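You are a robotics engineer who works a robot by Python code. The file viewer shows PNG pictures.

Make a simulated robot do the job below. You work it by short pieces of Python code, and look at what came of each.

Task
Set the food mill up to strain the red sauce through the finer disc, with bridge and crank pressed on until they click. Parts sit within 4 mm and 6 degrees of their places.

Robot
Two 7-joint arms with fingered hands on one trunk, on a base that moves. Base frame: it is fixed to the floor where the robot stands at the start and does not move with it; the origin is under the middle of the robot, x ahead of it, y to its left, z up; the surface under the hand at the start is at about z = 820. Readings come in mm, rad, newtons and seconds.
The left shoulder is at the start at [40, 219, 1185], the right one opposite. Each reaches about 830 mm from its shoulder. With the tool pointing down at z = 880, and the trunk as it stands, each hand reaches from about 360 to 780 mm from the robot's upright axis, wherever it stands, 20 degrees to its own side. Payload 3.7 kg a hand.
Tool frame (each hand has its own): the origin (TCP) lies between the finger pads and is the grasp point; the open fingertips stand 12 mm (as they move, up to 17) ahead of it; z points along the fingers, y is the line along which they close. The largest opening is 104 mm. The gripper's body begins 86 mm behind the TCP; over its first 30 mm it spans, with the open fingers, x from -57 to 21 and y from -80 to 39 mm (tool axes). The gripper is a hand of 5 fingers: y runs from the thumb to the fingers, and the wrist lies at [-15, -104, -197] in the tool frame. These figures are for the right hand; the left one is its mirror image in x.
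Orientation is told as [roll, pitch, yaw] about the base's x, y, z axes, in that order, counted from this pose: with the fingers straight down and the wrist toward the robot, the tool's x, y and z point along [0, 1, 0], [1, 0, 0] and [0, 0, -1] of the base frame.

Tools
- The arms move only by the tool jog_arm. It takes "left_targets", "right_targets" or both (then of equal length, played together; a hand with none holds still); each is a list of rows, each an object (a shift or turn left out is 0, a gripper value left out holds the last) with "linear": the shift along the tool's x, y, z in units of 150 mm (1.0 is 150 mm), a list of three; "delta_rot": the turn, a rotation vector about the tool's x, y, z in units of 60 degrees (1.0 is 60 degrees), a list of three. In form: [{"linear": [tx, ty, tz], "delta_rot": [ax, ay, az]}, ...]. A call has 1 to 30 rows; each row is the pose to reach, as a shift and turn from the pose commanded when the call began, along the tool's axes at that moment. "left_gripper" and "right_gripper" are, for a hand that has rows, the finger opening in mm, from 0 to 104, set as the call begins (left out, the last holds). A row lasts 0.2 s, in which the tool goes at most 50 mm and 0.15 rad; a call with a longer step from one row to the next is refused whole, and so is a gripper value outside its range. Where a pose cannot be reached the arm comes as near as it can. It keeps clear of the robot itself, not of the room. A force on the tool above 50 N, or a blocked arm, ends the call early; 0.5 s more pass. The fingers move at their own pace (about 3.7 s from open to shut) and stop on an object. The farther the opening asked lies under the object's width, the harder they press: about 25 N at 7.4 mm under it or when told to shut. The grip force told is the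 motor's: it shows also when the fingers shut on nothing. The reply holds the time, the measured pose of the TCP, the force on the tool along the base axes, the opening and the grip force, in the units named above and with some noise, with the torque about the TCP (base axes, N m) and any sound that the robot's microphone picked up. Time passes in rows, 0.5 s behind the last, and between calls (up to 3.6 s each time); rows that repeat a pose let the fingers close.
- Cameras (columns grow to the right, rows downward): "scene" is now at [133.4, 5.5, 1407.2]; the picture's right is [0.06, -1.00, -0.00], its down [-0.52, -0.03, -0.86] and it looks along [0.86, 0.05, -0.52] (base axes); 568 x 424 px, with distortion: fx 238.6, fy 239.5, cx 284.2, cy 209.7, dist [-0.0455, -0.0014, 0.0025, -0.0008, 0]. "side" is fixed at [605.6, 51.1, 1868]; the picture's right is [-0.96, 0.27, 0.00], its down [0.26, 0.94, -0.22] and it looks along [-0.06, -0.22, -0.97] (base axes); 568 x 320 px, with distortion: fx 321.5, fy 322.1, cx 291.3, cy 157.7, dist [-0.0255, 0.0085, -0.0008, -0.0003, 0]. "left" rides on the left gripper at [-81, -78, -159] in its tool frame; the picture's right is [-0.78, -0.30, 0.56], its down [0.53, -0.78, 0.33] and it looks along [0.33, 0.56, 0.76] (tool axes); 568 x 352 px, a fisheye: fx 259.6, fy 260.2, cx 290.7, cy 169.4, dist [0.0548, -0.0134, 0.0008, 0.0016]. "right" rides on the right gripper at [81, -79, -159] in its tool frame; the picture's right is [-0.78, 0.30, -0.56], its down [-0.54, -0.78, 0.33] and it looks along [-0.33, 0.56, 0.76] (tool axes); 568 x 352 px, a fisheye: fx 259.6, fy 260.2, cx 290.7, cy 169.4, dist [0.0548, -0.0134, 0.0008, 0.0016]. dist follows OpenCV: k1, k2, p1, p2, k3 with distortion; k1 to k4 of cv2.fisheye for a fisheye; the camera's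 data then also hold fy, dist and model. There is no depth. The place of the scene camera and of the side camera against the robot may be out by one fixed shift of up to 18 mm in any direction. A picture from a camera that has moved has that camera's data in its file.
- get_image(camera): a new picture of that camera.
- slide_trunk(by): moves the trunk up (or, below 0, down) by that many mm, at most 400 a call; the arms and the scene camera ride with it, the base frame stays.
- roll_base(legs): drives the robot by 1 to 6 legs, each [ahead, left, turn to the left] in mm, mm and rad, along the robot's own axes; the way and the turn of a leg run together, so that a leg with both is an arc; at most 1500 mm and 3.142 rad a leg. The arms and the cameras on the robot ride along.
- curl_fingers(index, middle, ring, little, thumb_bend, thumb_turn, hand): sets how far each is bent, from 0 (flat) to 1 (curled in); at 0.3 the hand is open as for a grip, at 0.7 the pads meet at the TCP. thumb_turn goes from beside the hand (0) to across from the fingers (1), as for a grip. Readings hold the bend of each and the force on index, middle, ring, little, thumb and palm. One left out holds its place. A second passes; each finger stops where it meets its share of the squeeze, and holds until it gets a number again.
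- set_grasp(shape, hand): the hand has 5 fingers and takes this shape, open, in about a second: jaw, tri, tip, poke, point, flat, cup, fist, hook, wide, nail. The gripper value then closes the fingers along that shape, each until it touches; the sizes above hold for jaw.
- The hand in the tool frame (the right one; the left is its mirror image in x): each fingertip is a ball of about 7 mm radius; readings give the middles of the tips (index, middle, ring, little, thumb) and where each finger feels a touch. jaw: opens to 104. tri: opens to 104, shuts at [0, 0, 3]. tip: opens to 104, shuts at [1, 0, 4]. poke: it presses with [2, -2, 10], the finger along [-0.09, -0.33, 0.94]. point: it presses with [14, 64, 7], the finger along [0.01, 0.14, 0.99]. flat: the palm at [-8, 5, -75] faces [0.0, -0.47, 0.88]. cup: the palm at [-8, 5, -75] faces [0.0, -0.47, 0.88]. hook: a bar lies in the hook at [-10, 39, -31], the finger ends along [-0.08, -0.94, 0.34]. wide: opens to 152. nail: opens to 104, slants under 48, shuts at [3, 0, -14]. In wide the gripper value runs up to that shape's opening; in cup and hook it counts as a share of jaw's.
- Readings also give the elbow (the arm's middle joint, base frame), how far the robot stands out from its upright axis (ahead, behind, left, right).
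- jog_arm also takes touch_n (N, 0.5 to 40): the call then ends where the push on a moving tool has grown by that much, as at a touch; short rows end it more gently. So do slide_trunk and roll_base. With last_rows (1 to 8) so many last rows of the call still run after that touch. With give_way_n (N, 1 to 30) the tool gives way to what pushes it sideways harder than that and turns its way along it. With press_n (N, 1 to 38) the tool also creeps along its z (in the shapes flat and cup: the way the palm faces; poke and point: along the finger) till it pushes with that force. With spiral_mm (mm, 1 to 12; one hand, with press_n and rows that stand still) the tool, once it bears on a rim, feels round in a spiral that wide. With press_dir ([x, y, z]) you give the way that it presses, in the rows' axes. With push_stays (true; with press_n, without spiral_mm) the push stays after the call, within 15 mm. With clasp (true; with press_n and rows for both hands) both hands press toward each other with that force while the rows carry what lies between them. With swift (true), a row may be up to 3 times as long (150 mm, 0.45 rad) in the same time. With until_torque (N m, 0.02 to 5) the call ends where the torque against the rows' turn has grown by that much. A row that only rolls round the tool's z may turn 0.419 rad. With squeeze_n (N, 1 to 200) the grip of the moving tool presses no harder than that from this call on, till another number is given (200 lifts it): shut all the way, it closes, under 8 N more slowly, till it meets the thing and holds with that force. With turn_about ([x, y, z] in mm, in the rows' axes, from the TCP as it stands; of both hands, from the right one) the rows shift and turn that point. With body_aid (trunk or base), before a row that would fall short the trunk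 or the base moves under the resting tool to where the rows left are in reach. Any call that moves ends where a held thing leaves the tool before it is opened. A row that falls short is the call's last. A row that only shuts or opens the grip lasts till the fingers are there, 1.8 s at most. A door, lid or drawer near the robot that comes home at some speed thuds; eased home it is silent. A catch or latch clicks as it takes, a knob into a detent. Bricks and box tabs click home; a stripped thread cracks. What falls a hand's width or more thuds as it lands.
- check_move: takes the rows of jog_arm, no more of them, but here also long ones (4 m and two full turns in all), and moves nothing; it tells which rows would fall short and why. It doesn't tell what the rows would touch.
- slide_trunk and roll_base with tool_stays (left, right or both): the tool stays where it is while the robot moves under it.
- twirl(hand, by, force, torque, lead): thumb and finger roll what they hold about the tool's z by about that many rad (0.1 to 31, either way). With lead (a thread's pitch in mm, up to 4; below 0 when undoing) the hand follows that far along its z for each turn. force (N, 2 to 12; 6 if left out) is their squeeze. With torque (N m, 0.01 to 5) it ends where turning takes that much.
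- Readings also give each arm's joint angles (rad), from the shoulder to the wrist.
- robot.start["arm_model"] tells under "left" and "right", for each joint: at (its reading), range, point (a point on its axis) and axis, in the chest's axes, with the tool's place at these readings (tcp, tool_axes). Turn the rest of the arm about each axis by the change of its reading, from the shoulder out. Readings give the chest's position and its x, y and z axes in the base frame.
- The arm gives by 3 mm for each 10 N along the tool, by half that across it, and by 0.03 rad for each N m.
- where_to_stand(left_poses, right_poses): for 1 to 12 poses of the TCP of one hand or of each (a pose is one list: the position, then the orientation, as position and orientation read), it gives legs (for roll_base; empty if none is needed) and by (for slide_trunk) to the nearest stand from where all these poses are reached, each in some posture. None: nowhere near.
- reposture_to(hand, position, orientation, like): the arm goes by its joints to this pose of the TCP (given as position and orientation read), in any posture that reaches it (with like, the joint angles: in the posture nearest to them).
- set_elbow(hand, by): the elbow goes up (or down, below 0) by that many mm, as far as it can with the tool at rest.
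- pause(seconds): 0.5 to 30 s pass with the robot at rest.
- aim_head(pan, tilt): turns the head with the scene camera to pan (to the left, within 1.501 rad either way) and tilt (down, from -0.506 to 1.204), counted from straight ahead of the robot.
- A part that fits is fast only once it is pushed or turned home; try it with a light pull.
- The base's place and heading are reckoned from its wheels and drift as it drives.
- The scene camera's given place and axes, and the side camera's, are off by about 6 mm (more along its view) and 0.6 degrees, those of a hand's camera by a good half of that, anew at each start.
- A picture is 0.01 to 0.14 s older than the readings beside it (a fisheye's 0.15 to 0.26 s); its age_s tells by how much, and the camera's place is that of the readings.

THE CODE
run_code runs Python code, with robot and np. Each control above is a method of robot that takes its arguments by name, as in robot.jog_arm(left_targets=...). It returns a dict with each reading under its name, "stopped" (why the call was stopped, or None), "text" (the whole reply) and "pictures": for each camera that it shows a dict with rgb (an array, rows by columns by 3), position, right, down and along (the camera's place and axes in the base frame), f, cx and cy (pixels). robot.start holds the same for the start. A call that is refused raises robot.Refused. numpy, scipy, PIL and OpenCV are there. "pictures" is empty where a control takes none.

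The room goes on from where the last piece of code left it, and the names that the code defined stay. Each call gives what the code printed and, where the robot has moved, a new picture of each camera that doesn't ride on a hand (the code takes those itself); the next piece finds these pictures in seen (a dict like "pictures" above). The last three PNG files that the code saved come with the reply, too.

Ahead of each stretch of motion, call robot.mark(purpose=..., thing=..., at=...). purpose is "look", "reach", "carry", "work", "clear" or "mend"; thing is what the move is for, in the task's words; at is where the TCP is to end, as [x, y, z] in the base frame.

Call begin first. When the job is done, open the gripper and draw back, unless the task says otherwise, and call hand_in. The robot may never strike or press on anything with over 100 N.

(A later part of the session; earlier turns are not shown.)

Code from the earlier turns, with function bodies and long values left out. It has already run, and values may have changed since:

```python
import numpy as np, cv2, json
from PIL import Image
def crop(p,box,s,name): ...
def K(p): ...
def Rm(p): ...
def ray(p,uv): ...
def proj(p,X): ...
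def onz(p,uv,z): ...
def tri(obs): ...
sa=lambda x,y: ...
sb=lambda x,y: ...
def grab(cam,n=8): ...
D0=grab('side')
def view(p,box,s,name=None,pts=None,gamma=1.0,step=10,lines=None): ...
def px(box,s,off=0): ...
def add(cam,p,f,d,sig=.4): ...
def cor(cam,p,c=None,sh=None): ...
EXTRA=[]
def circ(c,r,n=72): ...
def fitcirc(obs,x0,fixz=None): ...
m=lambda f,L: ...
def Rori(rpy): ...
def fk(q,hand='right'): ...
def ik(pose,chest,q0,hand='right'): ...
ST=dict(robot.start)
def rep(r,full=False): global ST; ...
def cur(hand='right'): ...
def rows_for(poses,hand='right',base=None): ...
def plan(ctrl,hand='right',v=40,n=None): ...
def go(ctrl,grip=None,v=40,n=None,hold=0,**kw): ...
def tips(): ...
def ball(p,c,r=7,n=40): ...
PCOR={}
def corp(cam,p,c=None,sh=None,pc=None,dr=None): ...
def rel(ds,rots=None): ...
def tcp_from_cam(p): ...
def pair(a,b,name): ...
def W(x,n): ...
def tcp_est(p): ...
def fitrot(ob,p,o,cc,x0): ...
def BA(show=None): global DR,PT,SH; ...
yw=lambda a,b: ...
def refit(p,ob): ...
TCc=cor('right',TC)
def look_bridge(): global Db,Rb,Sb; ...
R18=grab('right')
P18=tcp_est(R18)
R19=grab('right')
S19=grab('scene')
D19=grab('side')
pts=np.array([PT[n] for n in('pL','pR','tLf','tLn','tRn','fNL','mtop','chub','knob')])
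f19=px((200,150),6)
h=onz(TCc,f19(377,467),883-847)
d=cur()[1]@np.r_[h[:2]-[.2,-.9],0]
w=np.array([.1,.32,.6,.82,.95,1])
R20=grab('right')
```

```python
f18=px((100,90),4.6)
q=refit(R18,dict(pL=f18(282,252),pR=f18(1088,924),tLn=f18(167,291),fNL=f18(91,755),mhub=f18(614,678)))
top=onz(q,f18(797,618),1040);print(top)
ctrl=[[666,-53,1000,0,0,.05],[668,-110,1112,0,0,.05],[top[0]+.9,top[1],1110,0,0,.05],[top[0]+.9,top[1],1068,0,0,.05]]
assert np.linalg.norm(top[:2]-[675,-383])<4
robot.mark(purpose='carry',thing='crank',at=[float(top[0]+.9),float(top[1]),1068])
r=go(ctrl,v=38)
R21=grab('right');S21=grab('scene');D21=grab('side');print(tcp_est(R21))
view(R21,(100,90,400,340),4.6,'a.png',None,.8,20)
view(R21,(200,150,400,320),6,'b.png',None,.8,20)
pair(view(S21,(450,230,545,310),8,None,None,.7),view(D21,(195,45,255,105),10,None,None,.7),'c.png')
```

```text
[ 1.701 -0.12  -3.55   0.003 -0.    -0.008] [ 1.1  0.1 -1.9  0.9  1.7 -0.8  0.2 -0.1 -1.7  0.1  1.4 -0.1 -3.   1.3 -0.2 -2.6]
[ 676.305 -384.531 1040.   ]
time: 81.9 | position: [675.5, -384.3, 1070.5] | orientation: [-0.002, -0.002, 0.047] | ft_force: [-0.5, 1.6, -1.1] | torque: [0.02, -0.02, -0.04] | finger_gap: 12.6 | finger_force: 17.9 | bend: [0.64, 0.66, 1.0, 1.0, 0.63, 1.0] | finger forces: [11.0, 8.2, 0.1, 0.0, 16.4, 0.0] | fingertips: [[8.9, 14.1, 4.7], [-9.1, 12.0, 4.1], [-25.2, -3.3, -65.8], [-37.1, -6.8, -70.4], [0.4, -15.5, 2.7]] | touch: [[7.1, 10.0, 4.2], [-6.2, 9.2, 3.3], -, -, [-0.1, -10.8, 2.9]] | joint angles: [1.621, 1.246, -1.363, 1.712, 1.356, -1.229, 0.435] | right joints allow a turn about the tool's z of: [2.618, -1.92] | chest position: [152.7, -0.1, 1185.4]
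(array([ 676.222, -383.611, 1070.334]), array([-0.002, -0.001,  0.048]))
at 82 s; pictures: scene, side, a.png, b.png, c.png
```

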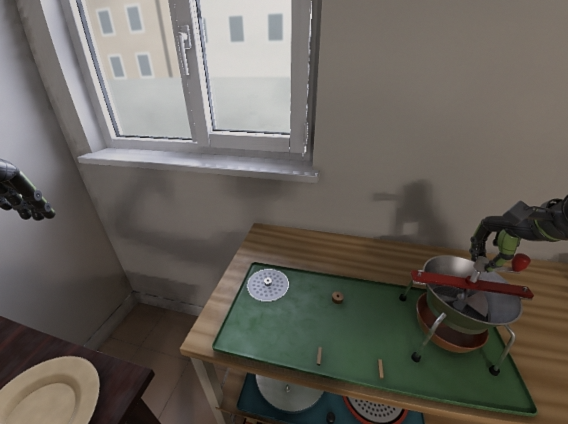

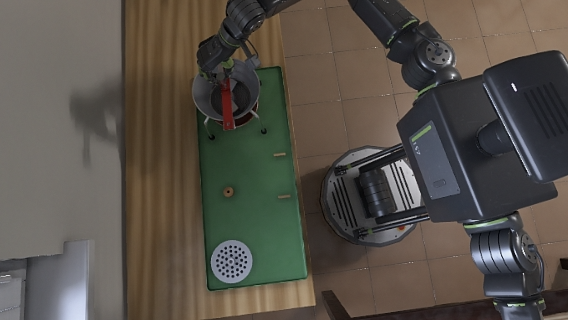

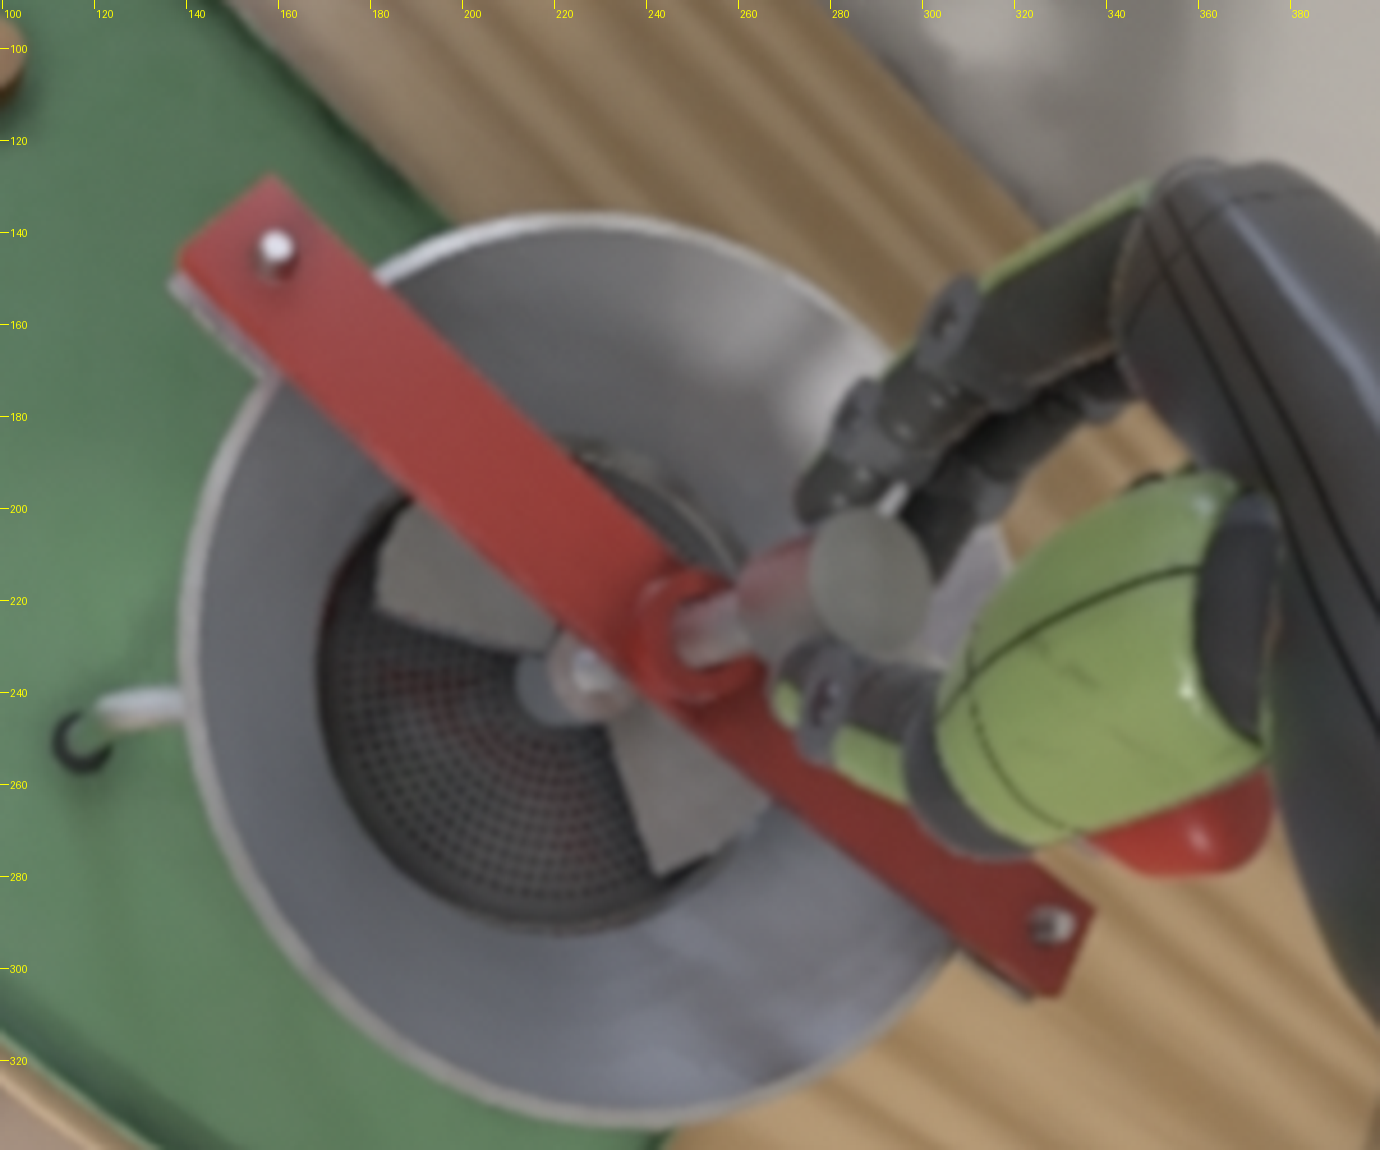

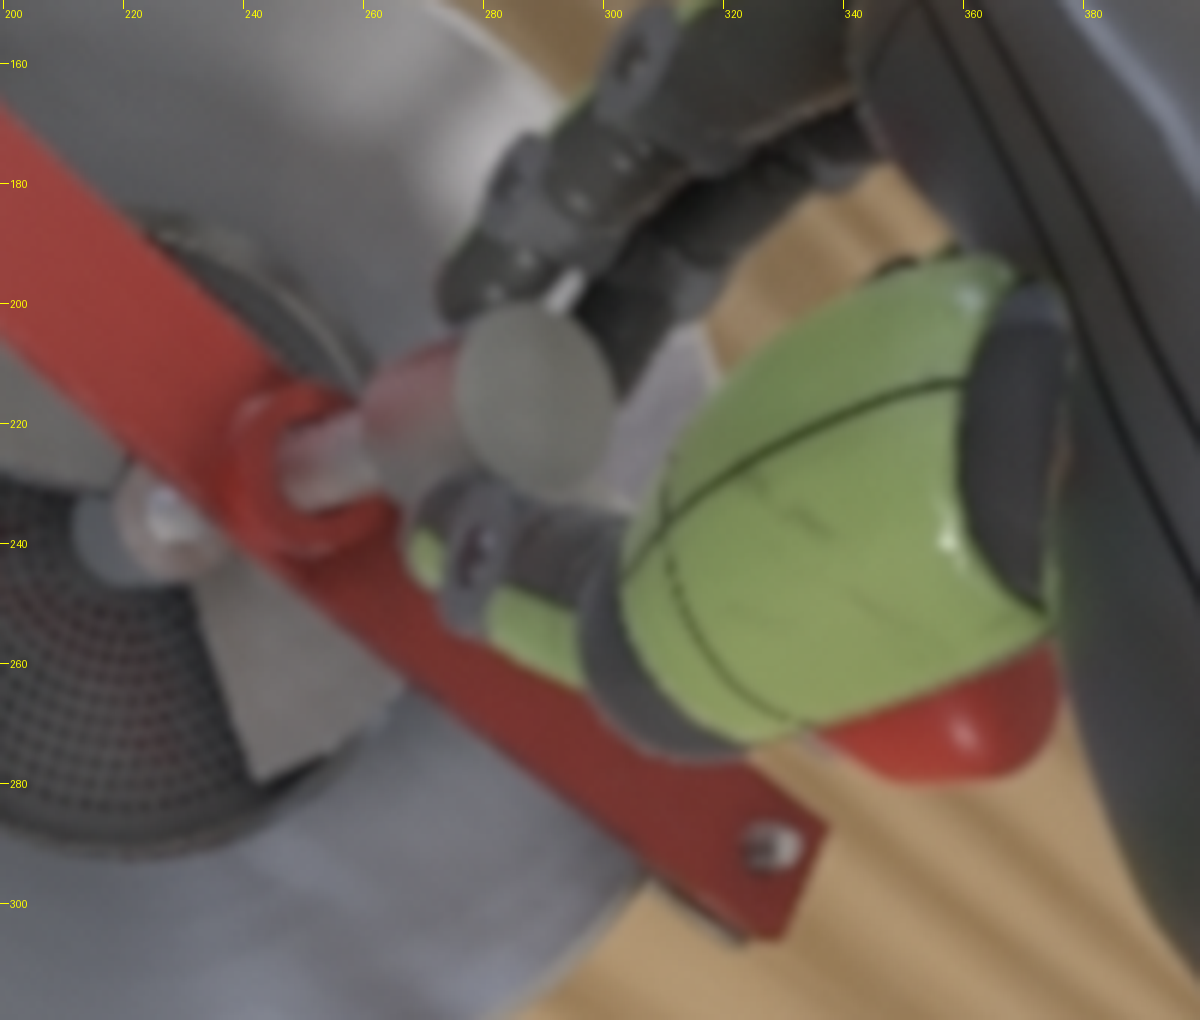

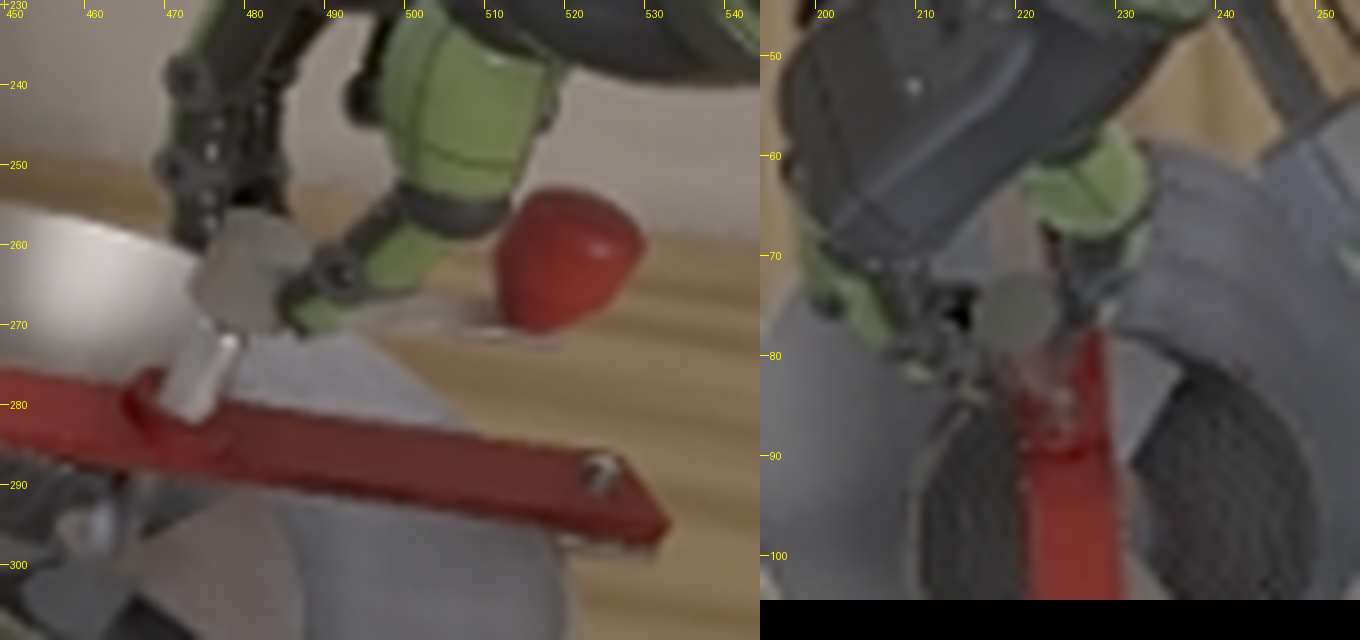

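```python
add('right',R18,f18,dict(pL=(282,252),pR=(1088,924),tLn=(167,291),fNL=(91,755),top2=(797,618),k1=(277,178),k2=(1121,909),k3=(1086,999)),.4)
add('right',R21,f18,dict(pL=(277,245),pR=(1062,923),tLn=(165,284),fNL=(82,742),k1=(272,172),k2=(1097,910),k3=(1060,997)),.4)
add('right',R21,f19,dict(ch2=(537,400)),.4)
add('side',D21,px((195,45),10,760),dict(ch2=(1014,312)),.35)
add('side',D19,px((185,40),7,630),dict(top2=(898,292),pL=(933,587),k1=(903,631),k2=(865,60),k3=(923,56)),.5)
add('scene',S21,px((450,230),8),dict(ch2=(261,240),k2=(622,451),k3=(671,524)),.6)
EXTRA.append(lambda X:np.r_[(X['top2'][2]-X['mtop'][2])/.3,(X['k1'][2]-X['k2'][2])/.3,(X['k3'][2]-X['k2'][2])/.3,(X['ch2'][2]-X['chub'][2]-227.3)/1.2])
BA(['pL','pR','mtop','top2','ch2','k1','k2','k3','dhub','chub'])
print(PCOR[id(R18)],PCOR[id(R21)],(PT['pL']+PT['pR'])/2)
q=corp('right',R21);qs=corp('scene',S21)
L=lambda q:[proj(q,circ(PT['ch2'],13)),proj(q,circ(PT['ch2']-[0,0,22],13)),proj(q,circ(PT['top2'],6)),proj(q,circ(PT['top2']-[0,0,25],6))]
pair(view(R21,(230,190,310,250),9,None,None,.7,10,L(q)),view(S21,(460,250,495,290),16,None,None,.7,10,L(qs)),'a.png')
pair(view(R18,(230,190,310,250),9,None,None,.7,10,L(corp('right',R18))[2:]),view(S19,(460,250,495,290),16,None,None,.7,10,L(corp('scene',S19))[2:]),'b.png')
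```

```text
cost 85.12297846329182 343 SH [-0.161  5.694  1.491] DR [ 0.24  -0.084  0.001] [-0.693 -0.355 -1.255] [ 0.043 -0.22  -0.108]
ch2 [ 675.8 -383.8 1073.1] [1.  1.  1.3] 1.4
chub [667.1 -53.  846.6] [0.9 0.7 0.9] 0.3
dhub [ 674.9 -382.5  941.1] [0.9 0.8 0.8] 0.4
k1 [ 708.8 -258.8 1005.3] [1.2 0.8 1.8] 0.2
k2 [ 668.5 -510.9 1005.4] [1.1 1.7 1.8] 0.8
k3 [ 644.1 -507.2 1005.4] [1.  1.7 1.8] 0.4
mtop [ 675.4 -383.1 1040.5] [1.  1.1 1.3] 0.4
pL [ 692.6 -270.7 1013.1] [0.9 0.7 1. ] 1.3
pR [ 658.8 -494.  1012.9] [0.9 0.9 0.9] 0.7
top2 [ 676.4 -384.6 1040.5] [1.  1.  1.4] 0.5
[ 1.339 -0.348 -2.647  0.003 -0.001 -0.005] [-0.757 -1.015  0.591 -0.002  0.001  0.001] [ 675.711 -382.352 1012.978]
at 82 s; pictures: a.png, b.png
```

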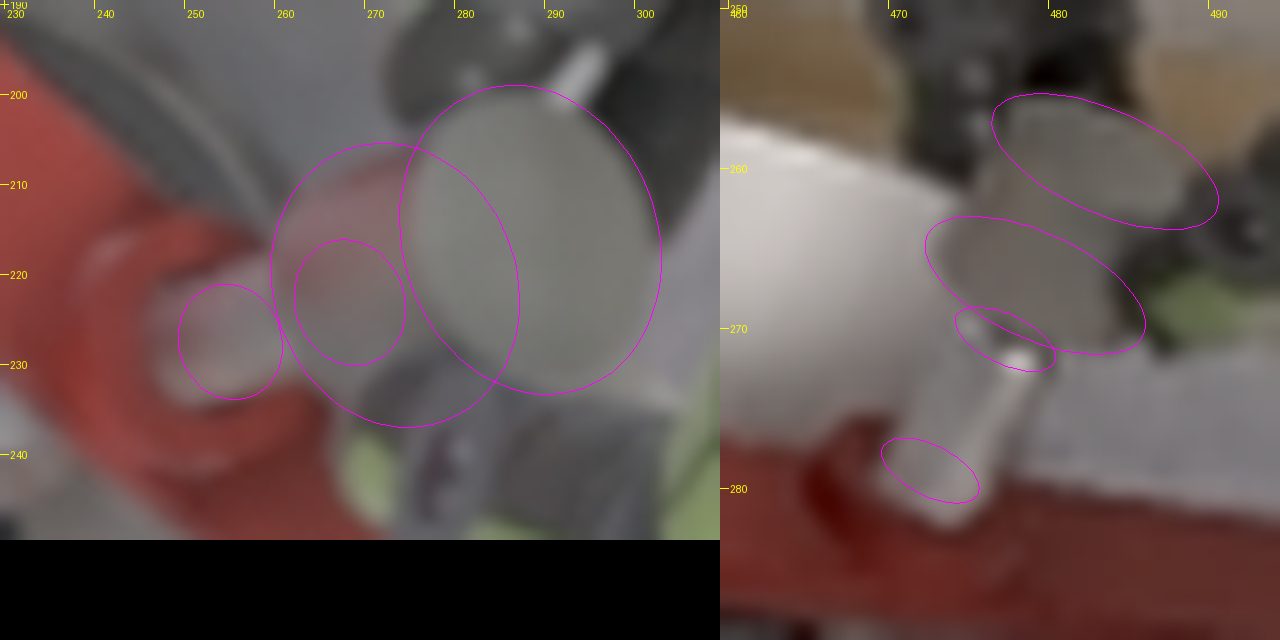

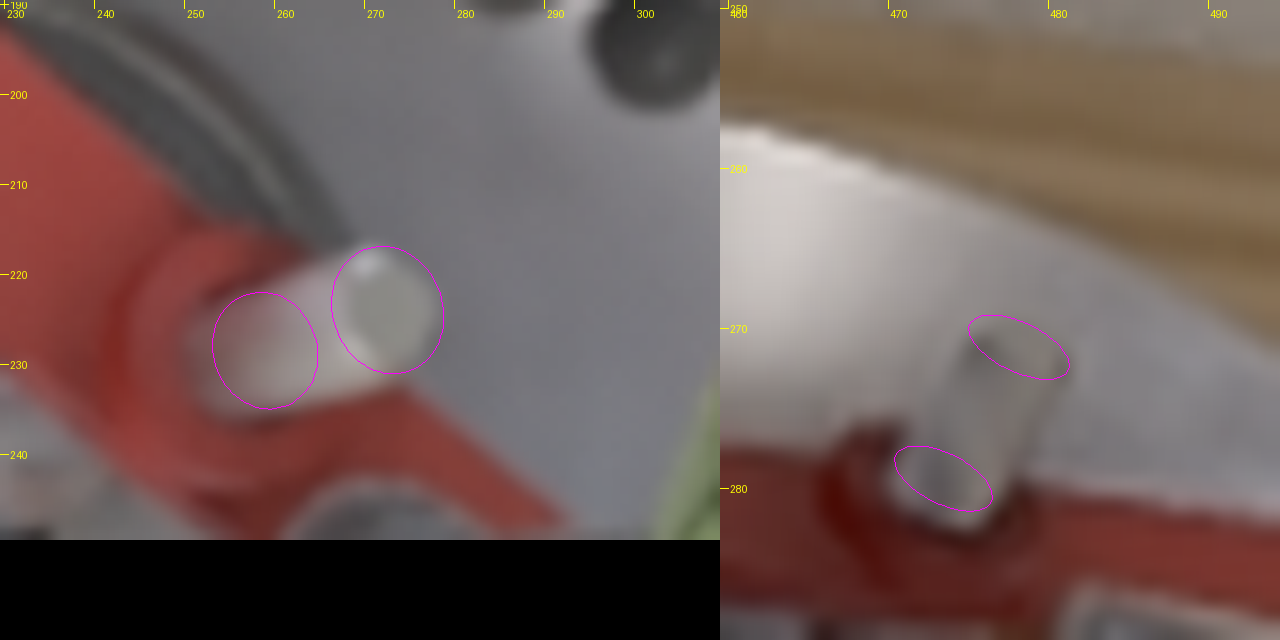

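```python
robot.mark(purpose='carry',thing='crank',at=[676.3,-384,1048])
dz=[3,6,8.5,10,11.5,13,14.5,16,17.5,19,20.5,22,23.5,25,26.5,28,29.5,31]
r=rep(robot.jog_arm(right_targets=rel([[.2,-.4,-d] for d in dz]),touch_n=3.5))
def look_crank():
    global Rk,Sk,Dk
    Rk=grab('right');Sk=grab('scene');Dk=grab('side');print(tcp_est(Rk))
    view(Rk,(200,150,400,320),6,'a.png',None,.8,20)
    pair(view(Sk,(450,230,545,310),8,None,None,.7),view(Dk,(195,45,255,105),10,None,None,.7),'b.png')
look_crank()
```

```text
time: 85.6 | position: [676.7, -384.1, 1045.0] | orientation: [-0.004, 0.0, 0.047] | ft_force: [-0.3, -0.1, 0.6] | torque: [-0.05, -0.02, -0.02] | finger_gap: 13.7 | finger_force: 17.6 | bend: [0.65, 0.66, 1.0, 1.0, 0.63, 1.0] | finger forces: [12.3, 9.6, 0.0, 0.0, 17.7, 0.1] | fingertips: [[8.6, 13.5, 4.3], [-9.1, 12.0, 4.1], [-25.2, -3.3, -65.8], [-37.1, -6.8, -70.4], [-0.1, -16.3, 2.9]] | touch: [[6.5, 10.1, 3.3], [-6.1, 9.6, 4.9], -, -, [-0.9, -12.3, 3.5]] | joint angles: [1.566, 1.258, -1.377, 1.728, 1.325, -1.166, 0.45] | right joints allow a turn about the tool's z of: [2.793, -1.92] | chest position: [152.7, -0.2, 1185.3] | heard: snap | stopped in row 16 (right hand): the force on the tool changed by as much as was asked; the commanded pose now lies on the row's line, as far along as the tool got
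(array([ 677.21 , -384.512, 1045.351]), array([-0.004,  0.   ,  0.048]))
at 86 s; pictures: scene, side, a.png, b.png
```

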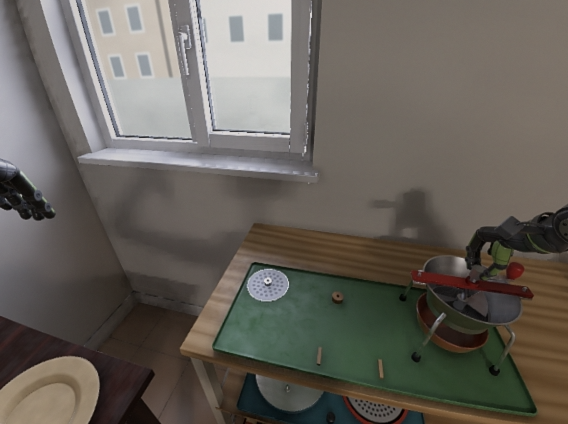

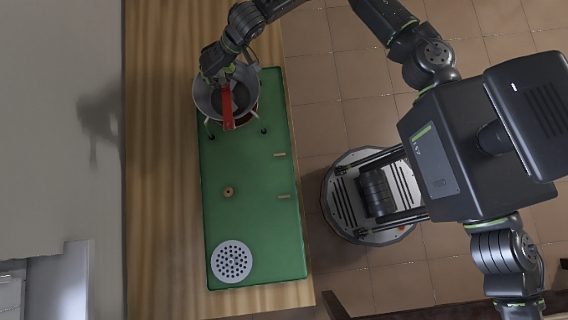

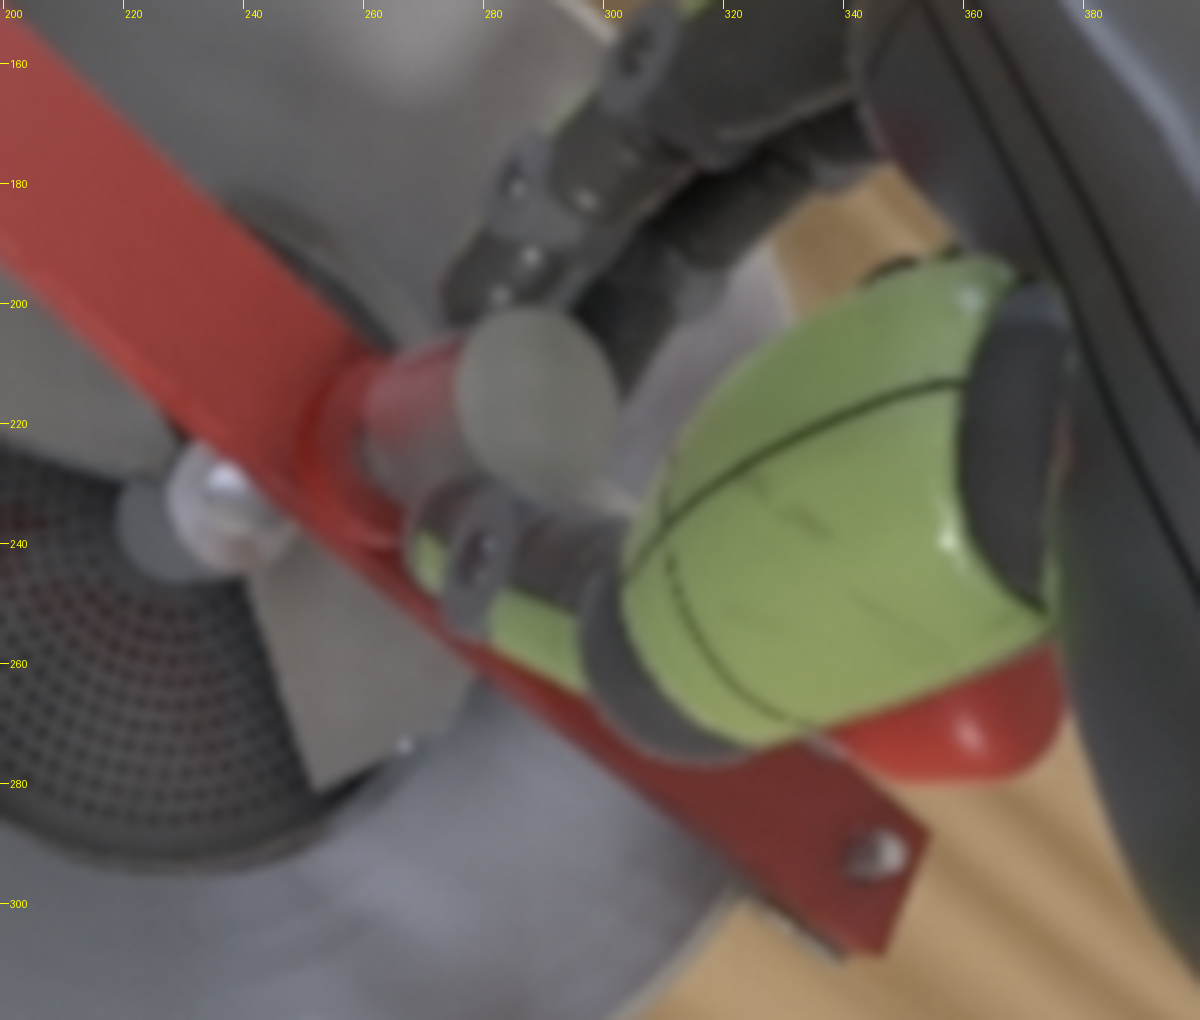

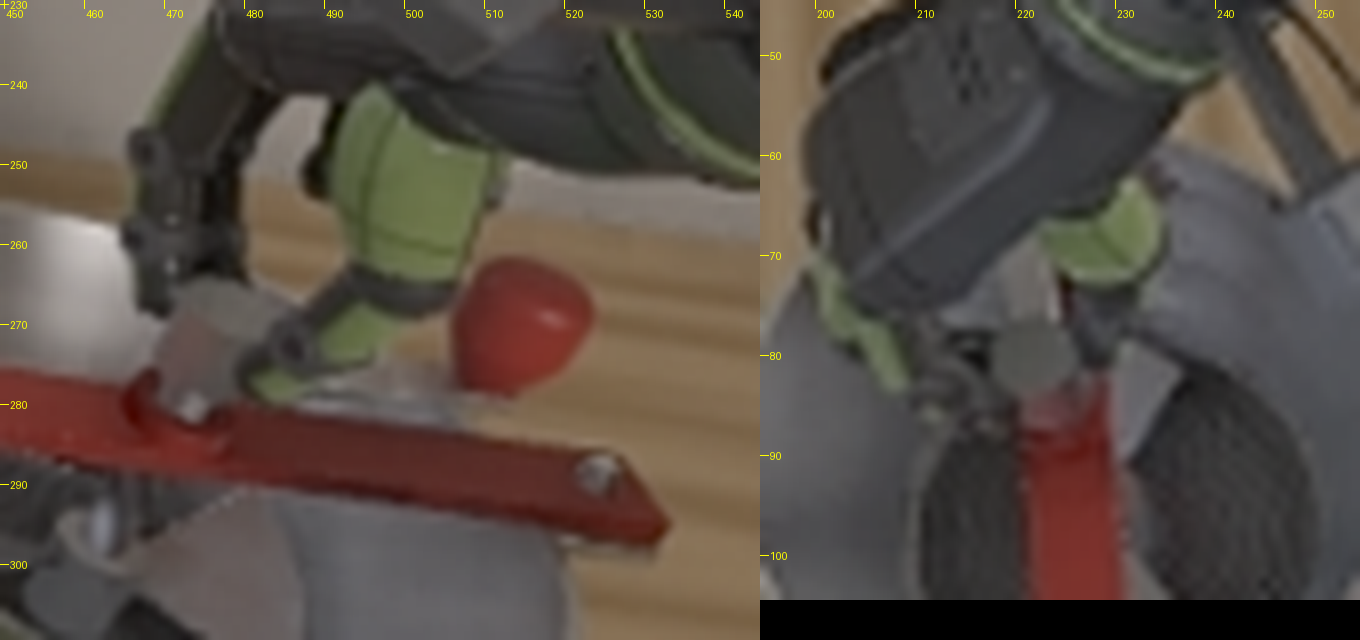

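```python
Rk0=Rk
robot.mark(purpose='work',thing='crank',at=[676.9,-384.2,1044])
r=rep(robot.jog_arm(right_targets=rel([[0,0,-d] for d in [1.5,3,4.5,6,7]]),touch_n=14))
Rk1=grab('right')
back=7 if r['stopped'] is None else 0
r=rep(robot.jog_arm(right_targets=rel([[0,0,d] for d in list(np.linspace(0,back+3.5,6)[1:])+[back+3.5]*2])))
look_crank()
ims=[view(p,(200,180,320,300),4,None,None,.8,20) for p in (Rk0,Rk1,Rk)]
im=Image.new('RGB',(1440,480));[im.paste(a,(480*i,0)) for i,a in enumerate(ims)];im.save('c.png')
```

```text
time: 87.0 | position: [676.9, -383.2, 1044.9] | orientation: [-0.005, -0.01, 0.048] | ft_force: [0.2, -1.7, 9.4] | torque: [-0.06, 0.0, -0.05] | finger_gap: 13.6 | finger_force: 17.8 | bend: [0.65, 0.66, 1.0, 1.0, 0.63, 1.0] | finger forces: [11.0, 9.3, 0.0, 0.1, 17.7, 0.0] | fingertips: [[9.0, 14.7, 4.3], [-9.1, 12.0, 4.1], [-25.2, -3.3, -65.8], [-37.1, -6.8, -70.4], [-0.9, -15.3, 2.9]] | touch: [[7.3, 10.4, 4.1], [-6.4, 9.0, 4.7], -, -, [-1.2, -11.7, 2.7]] | joint angles: [1.559, 1.26, -1.377, 1.73, 1.318, -1.154, 0.456] | right joints allow a turn about the tool's z of: [2.793, -1.92] | chest position: [151.6, -0.1, 1184.2]
time: 88.4 | position: [677.0, -385.3, 1047.6] | orientation: [-0.002, -0.003, 0.047] | ft_force: [-0.1, 0.3, -1.5] | mean force: [-0.27, 0.03, -2.07] | torque: [0.04, 0.02, -0.01] | finger_gap: 13.1 | finger_force: 17.9 | bend: [0.64, 0.66, 1.0, 1.0, 0.63, 1.0] | finger forces: [10.5, 7.7, 0.1, 0.0, 16.0, 0.0] | fingertips: [[9.0, 14.7, 4.3], [-9.5, 13.2, 4.0], [-25.2, -3.3, -65.8], [-37.1, -6.8, -70.4], [-0.9, -15.3, 2.9]] | touch: [[7.3, 9.7, 4.5], [-6.9, 8.9, 3.8], -, -, [-1.0, -10.5, 1.8]] | joint angles: [1.567, 1.257, -1.368, 1.724, 1.33, -1.176, 0.447] | right joints allow a turn about the tool's z of: [2.793, -1.92] |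 chest position: [154.3, -0.1, 1184.3]
(array([ 676.945, -384.948, 1048.184]), array([-0.002, -0.001,  0.047]))
at 88 s; pictures: scene, side, a.png, b.png, c.png
```

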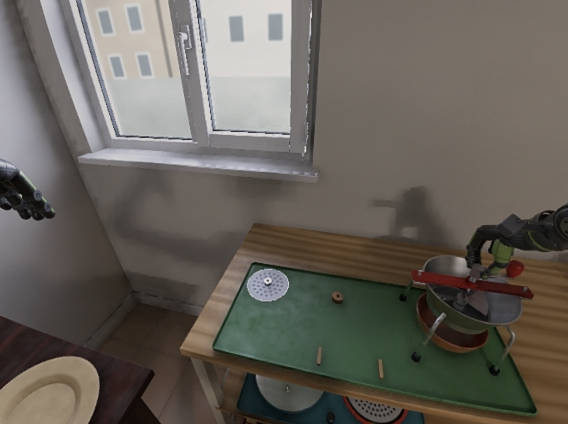

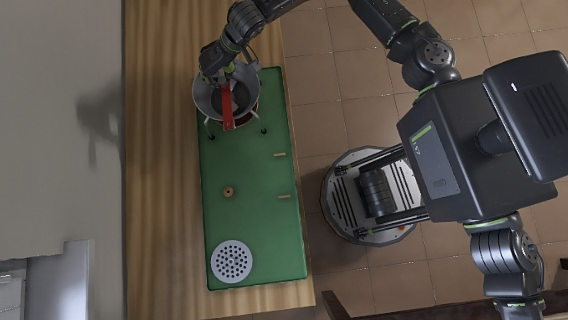

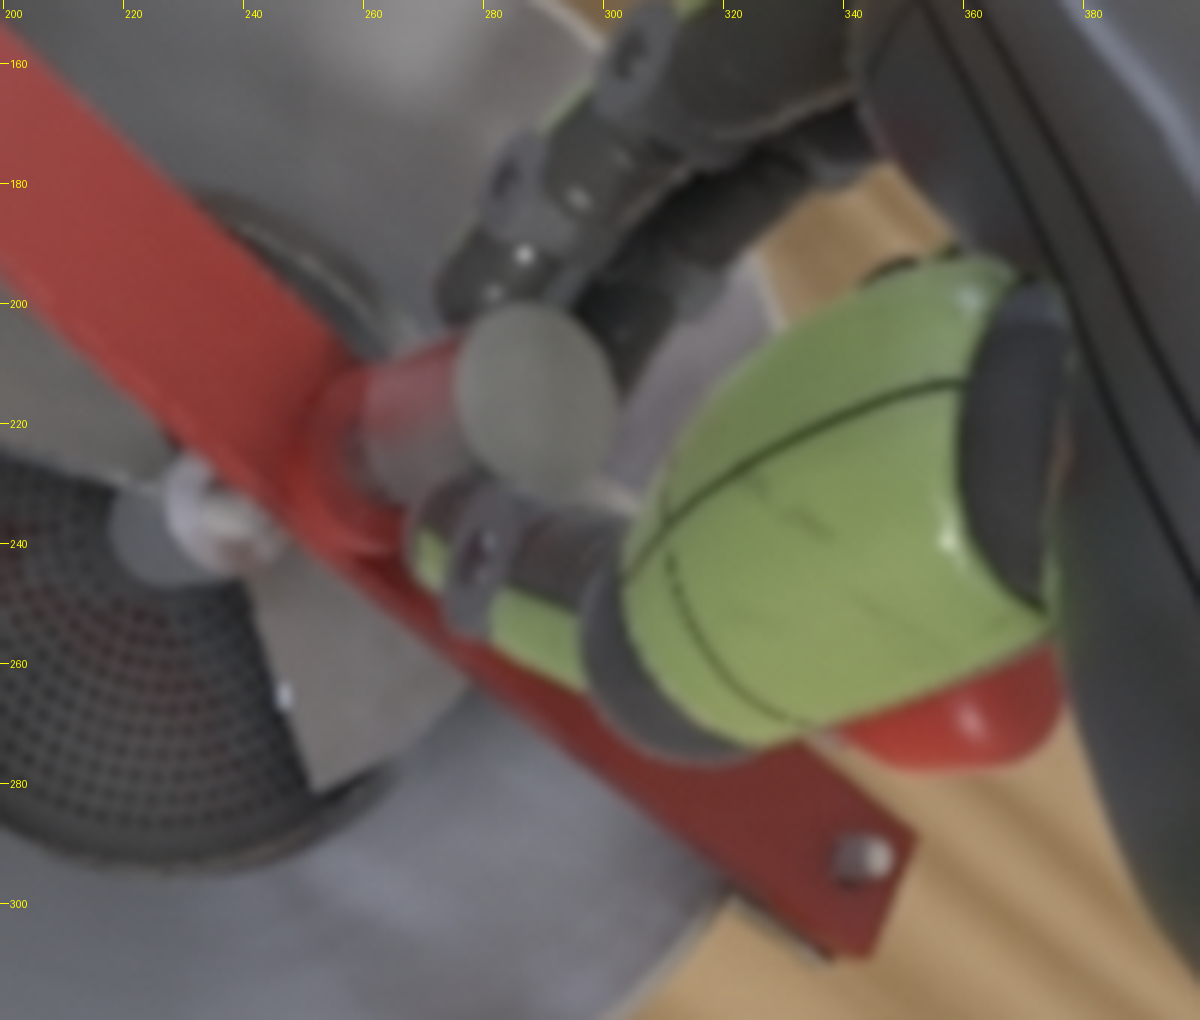

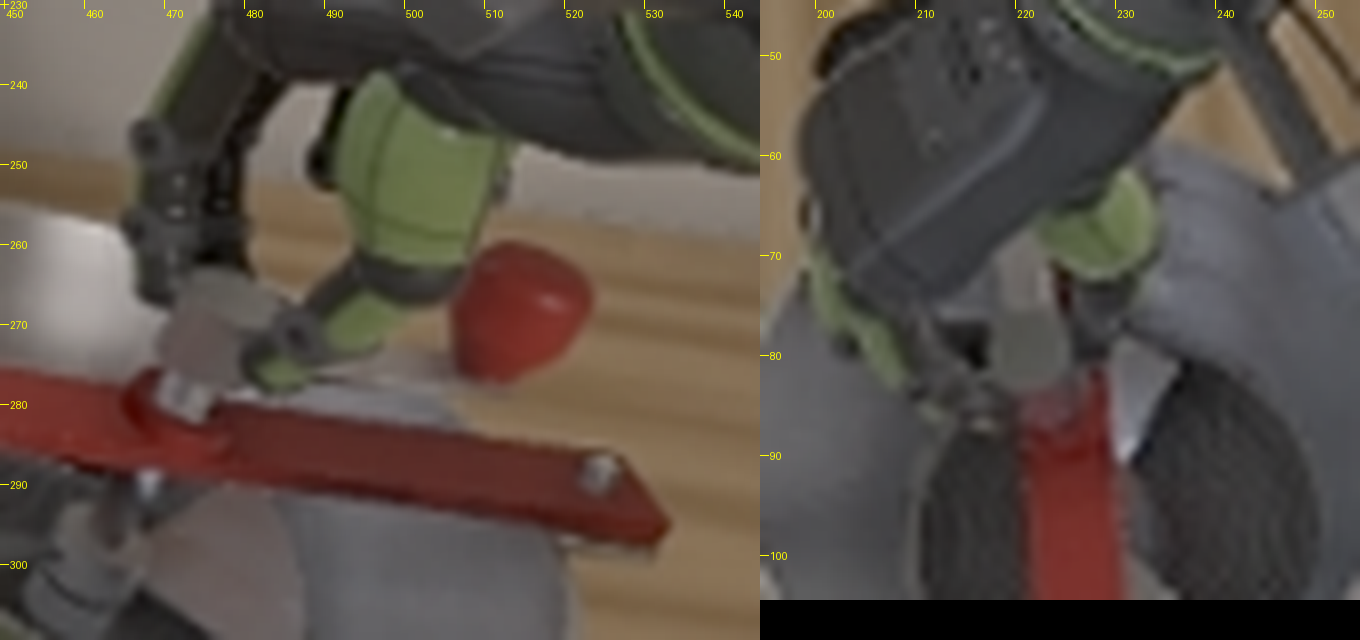

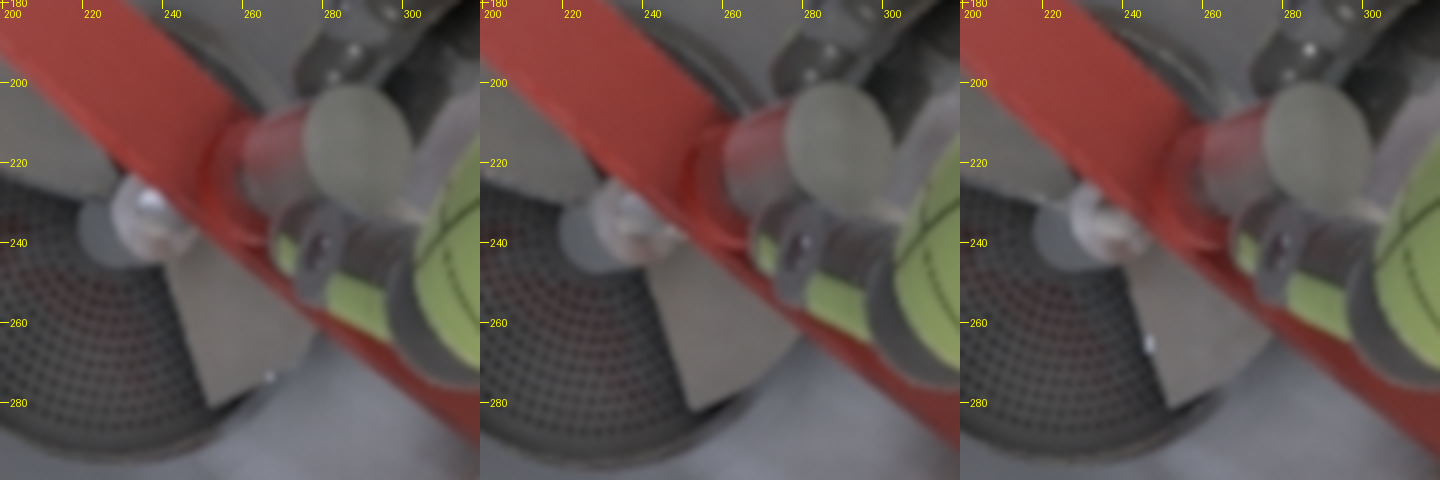

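```python
robot.mark(purpose='work',thing='crank',at=[676.9,-384.2,1045])
r=rep(robot.jog_arm(right_targets=rel([[0,0,-d] for d in [1.5,3,4.2]])))
robot.mark(purpose='clear',thing='crank',at=[560,-330,1210])
a=np.r_[ST['right_position'],ST['right_orientation']]
Q=[a]*3+[a+[0,0,3,0,0,0]]+list(plan([[677,-384,1160,0,0,.05],[560,-330,1210,0,0,.05]],v=34))
r=rep(robot.jog_arm(right_targets=rows_for(Q),right_gripper=70))
RE=grab('right');SE=grab('scene');DE=grab('side')
view(RE,(130,110,340,330),5.5,'a.png',None,.8,20)
pair(view(SE,(400,240,545,385),6,None,None,.7),view(DE,(185,40,275,145),7,None,None,.7),'b.png')
pair(view(D0,(170,35,330,300),4,None,None,.8,20),view(DE,(170,35,330,300),4,None,None,.8,20),'c.png')
```

```text
time: 89.1 | position: [676.7, -383.8, 1045.2] | orientation: [-0.002, -0.003, 0.047] | ft_force: [-0.4, -0.7, 0.1] | torque: [0.03, -0.03, -0.03] | finger_gap: 13.1 | finger_force: 17.8 | bend: [0.64, 0.66, 1.0, 1.0, 0.63, 1.0] | finger forces: [10.7, 7.8, 0.0, 0.1, 16.1, 0.0] | fingertips: [[9.0, 14.7, 4.3], [-9.5, 13.2, 4.0], [-25.2, -3.3, -65.8], [-37.1, -6.8, -70.4], [-0.9, -15.3, 2.9]] | touch: [[6.8, 10.0, 4.6], [-6.5, 9.3, 4.0], -, -, [-1.3, -11.1, 2.2]] | joint angles: [1.56, 1.26, -1.37, 1.73, 1.325, -1.168, 0.452] | right joints allow a turn about the tool's z of: [2.793, -1.92] | chest position: [154.4, -0.1, 1184.4]
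time: 93.2 | position: [561.7, -327.9, 1209.4] | orientation: [-0.002, -0.003, 0.047] | ft_force: [-0.8, -0.1, -0.3] | torque: [0.01, 0.01, 0.01] | finger_gap: 70.5 | finger_force: 0.0 | bend: [0.43, 0.43, 0.95, 0.96, 0.43, 0.99] | finger forces: [0.0, 0.1, 0.0, 0.1, 0.0, 0.0] | fingertips: [[9.4, 41.7, 3.8], [-8.9, 42.0, 4.1], [-24.8, -7.0, -56.9], [-35.6, -8.8, -62.7], [0.6, -42.9, 3.3]] | joint angles: [1.915, 1.267, -1.157, 1.979, 1.559, -1.702, 0.653] | right joints allow a turn about the tool's z of: [2.094, -1.92] | chest position: [153.8, 0.2, 1184.7]
at 93 s; pictures: scene, side, a.png, b.png, c.png
```

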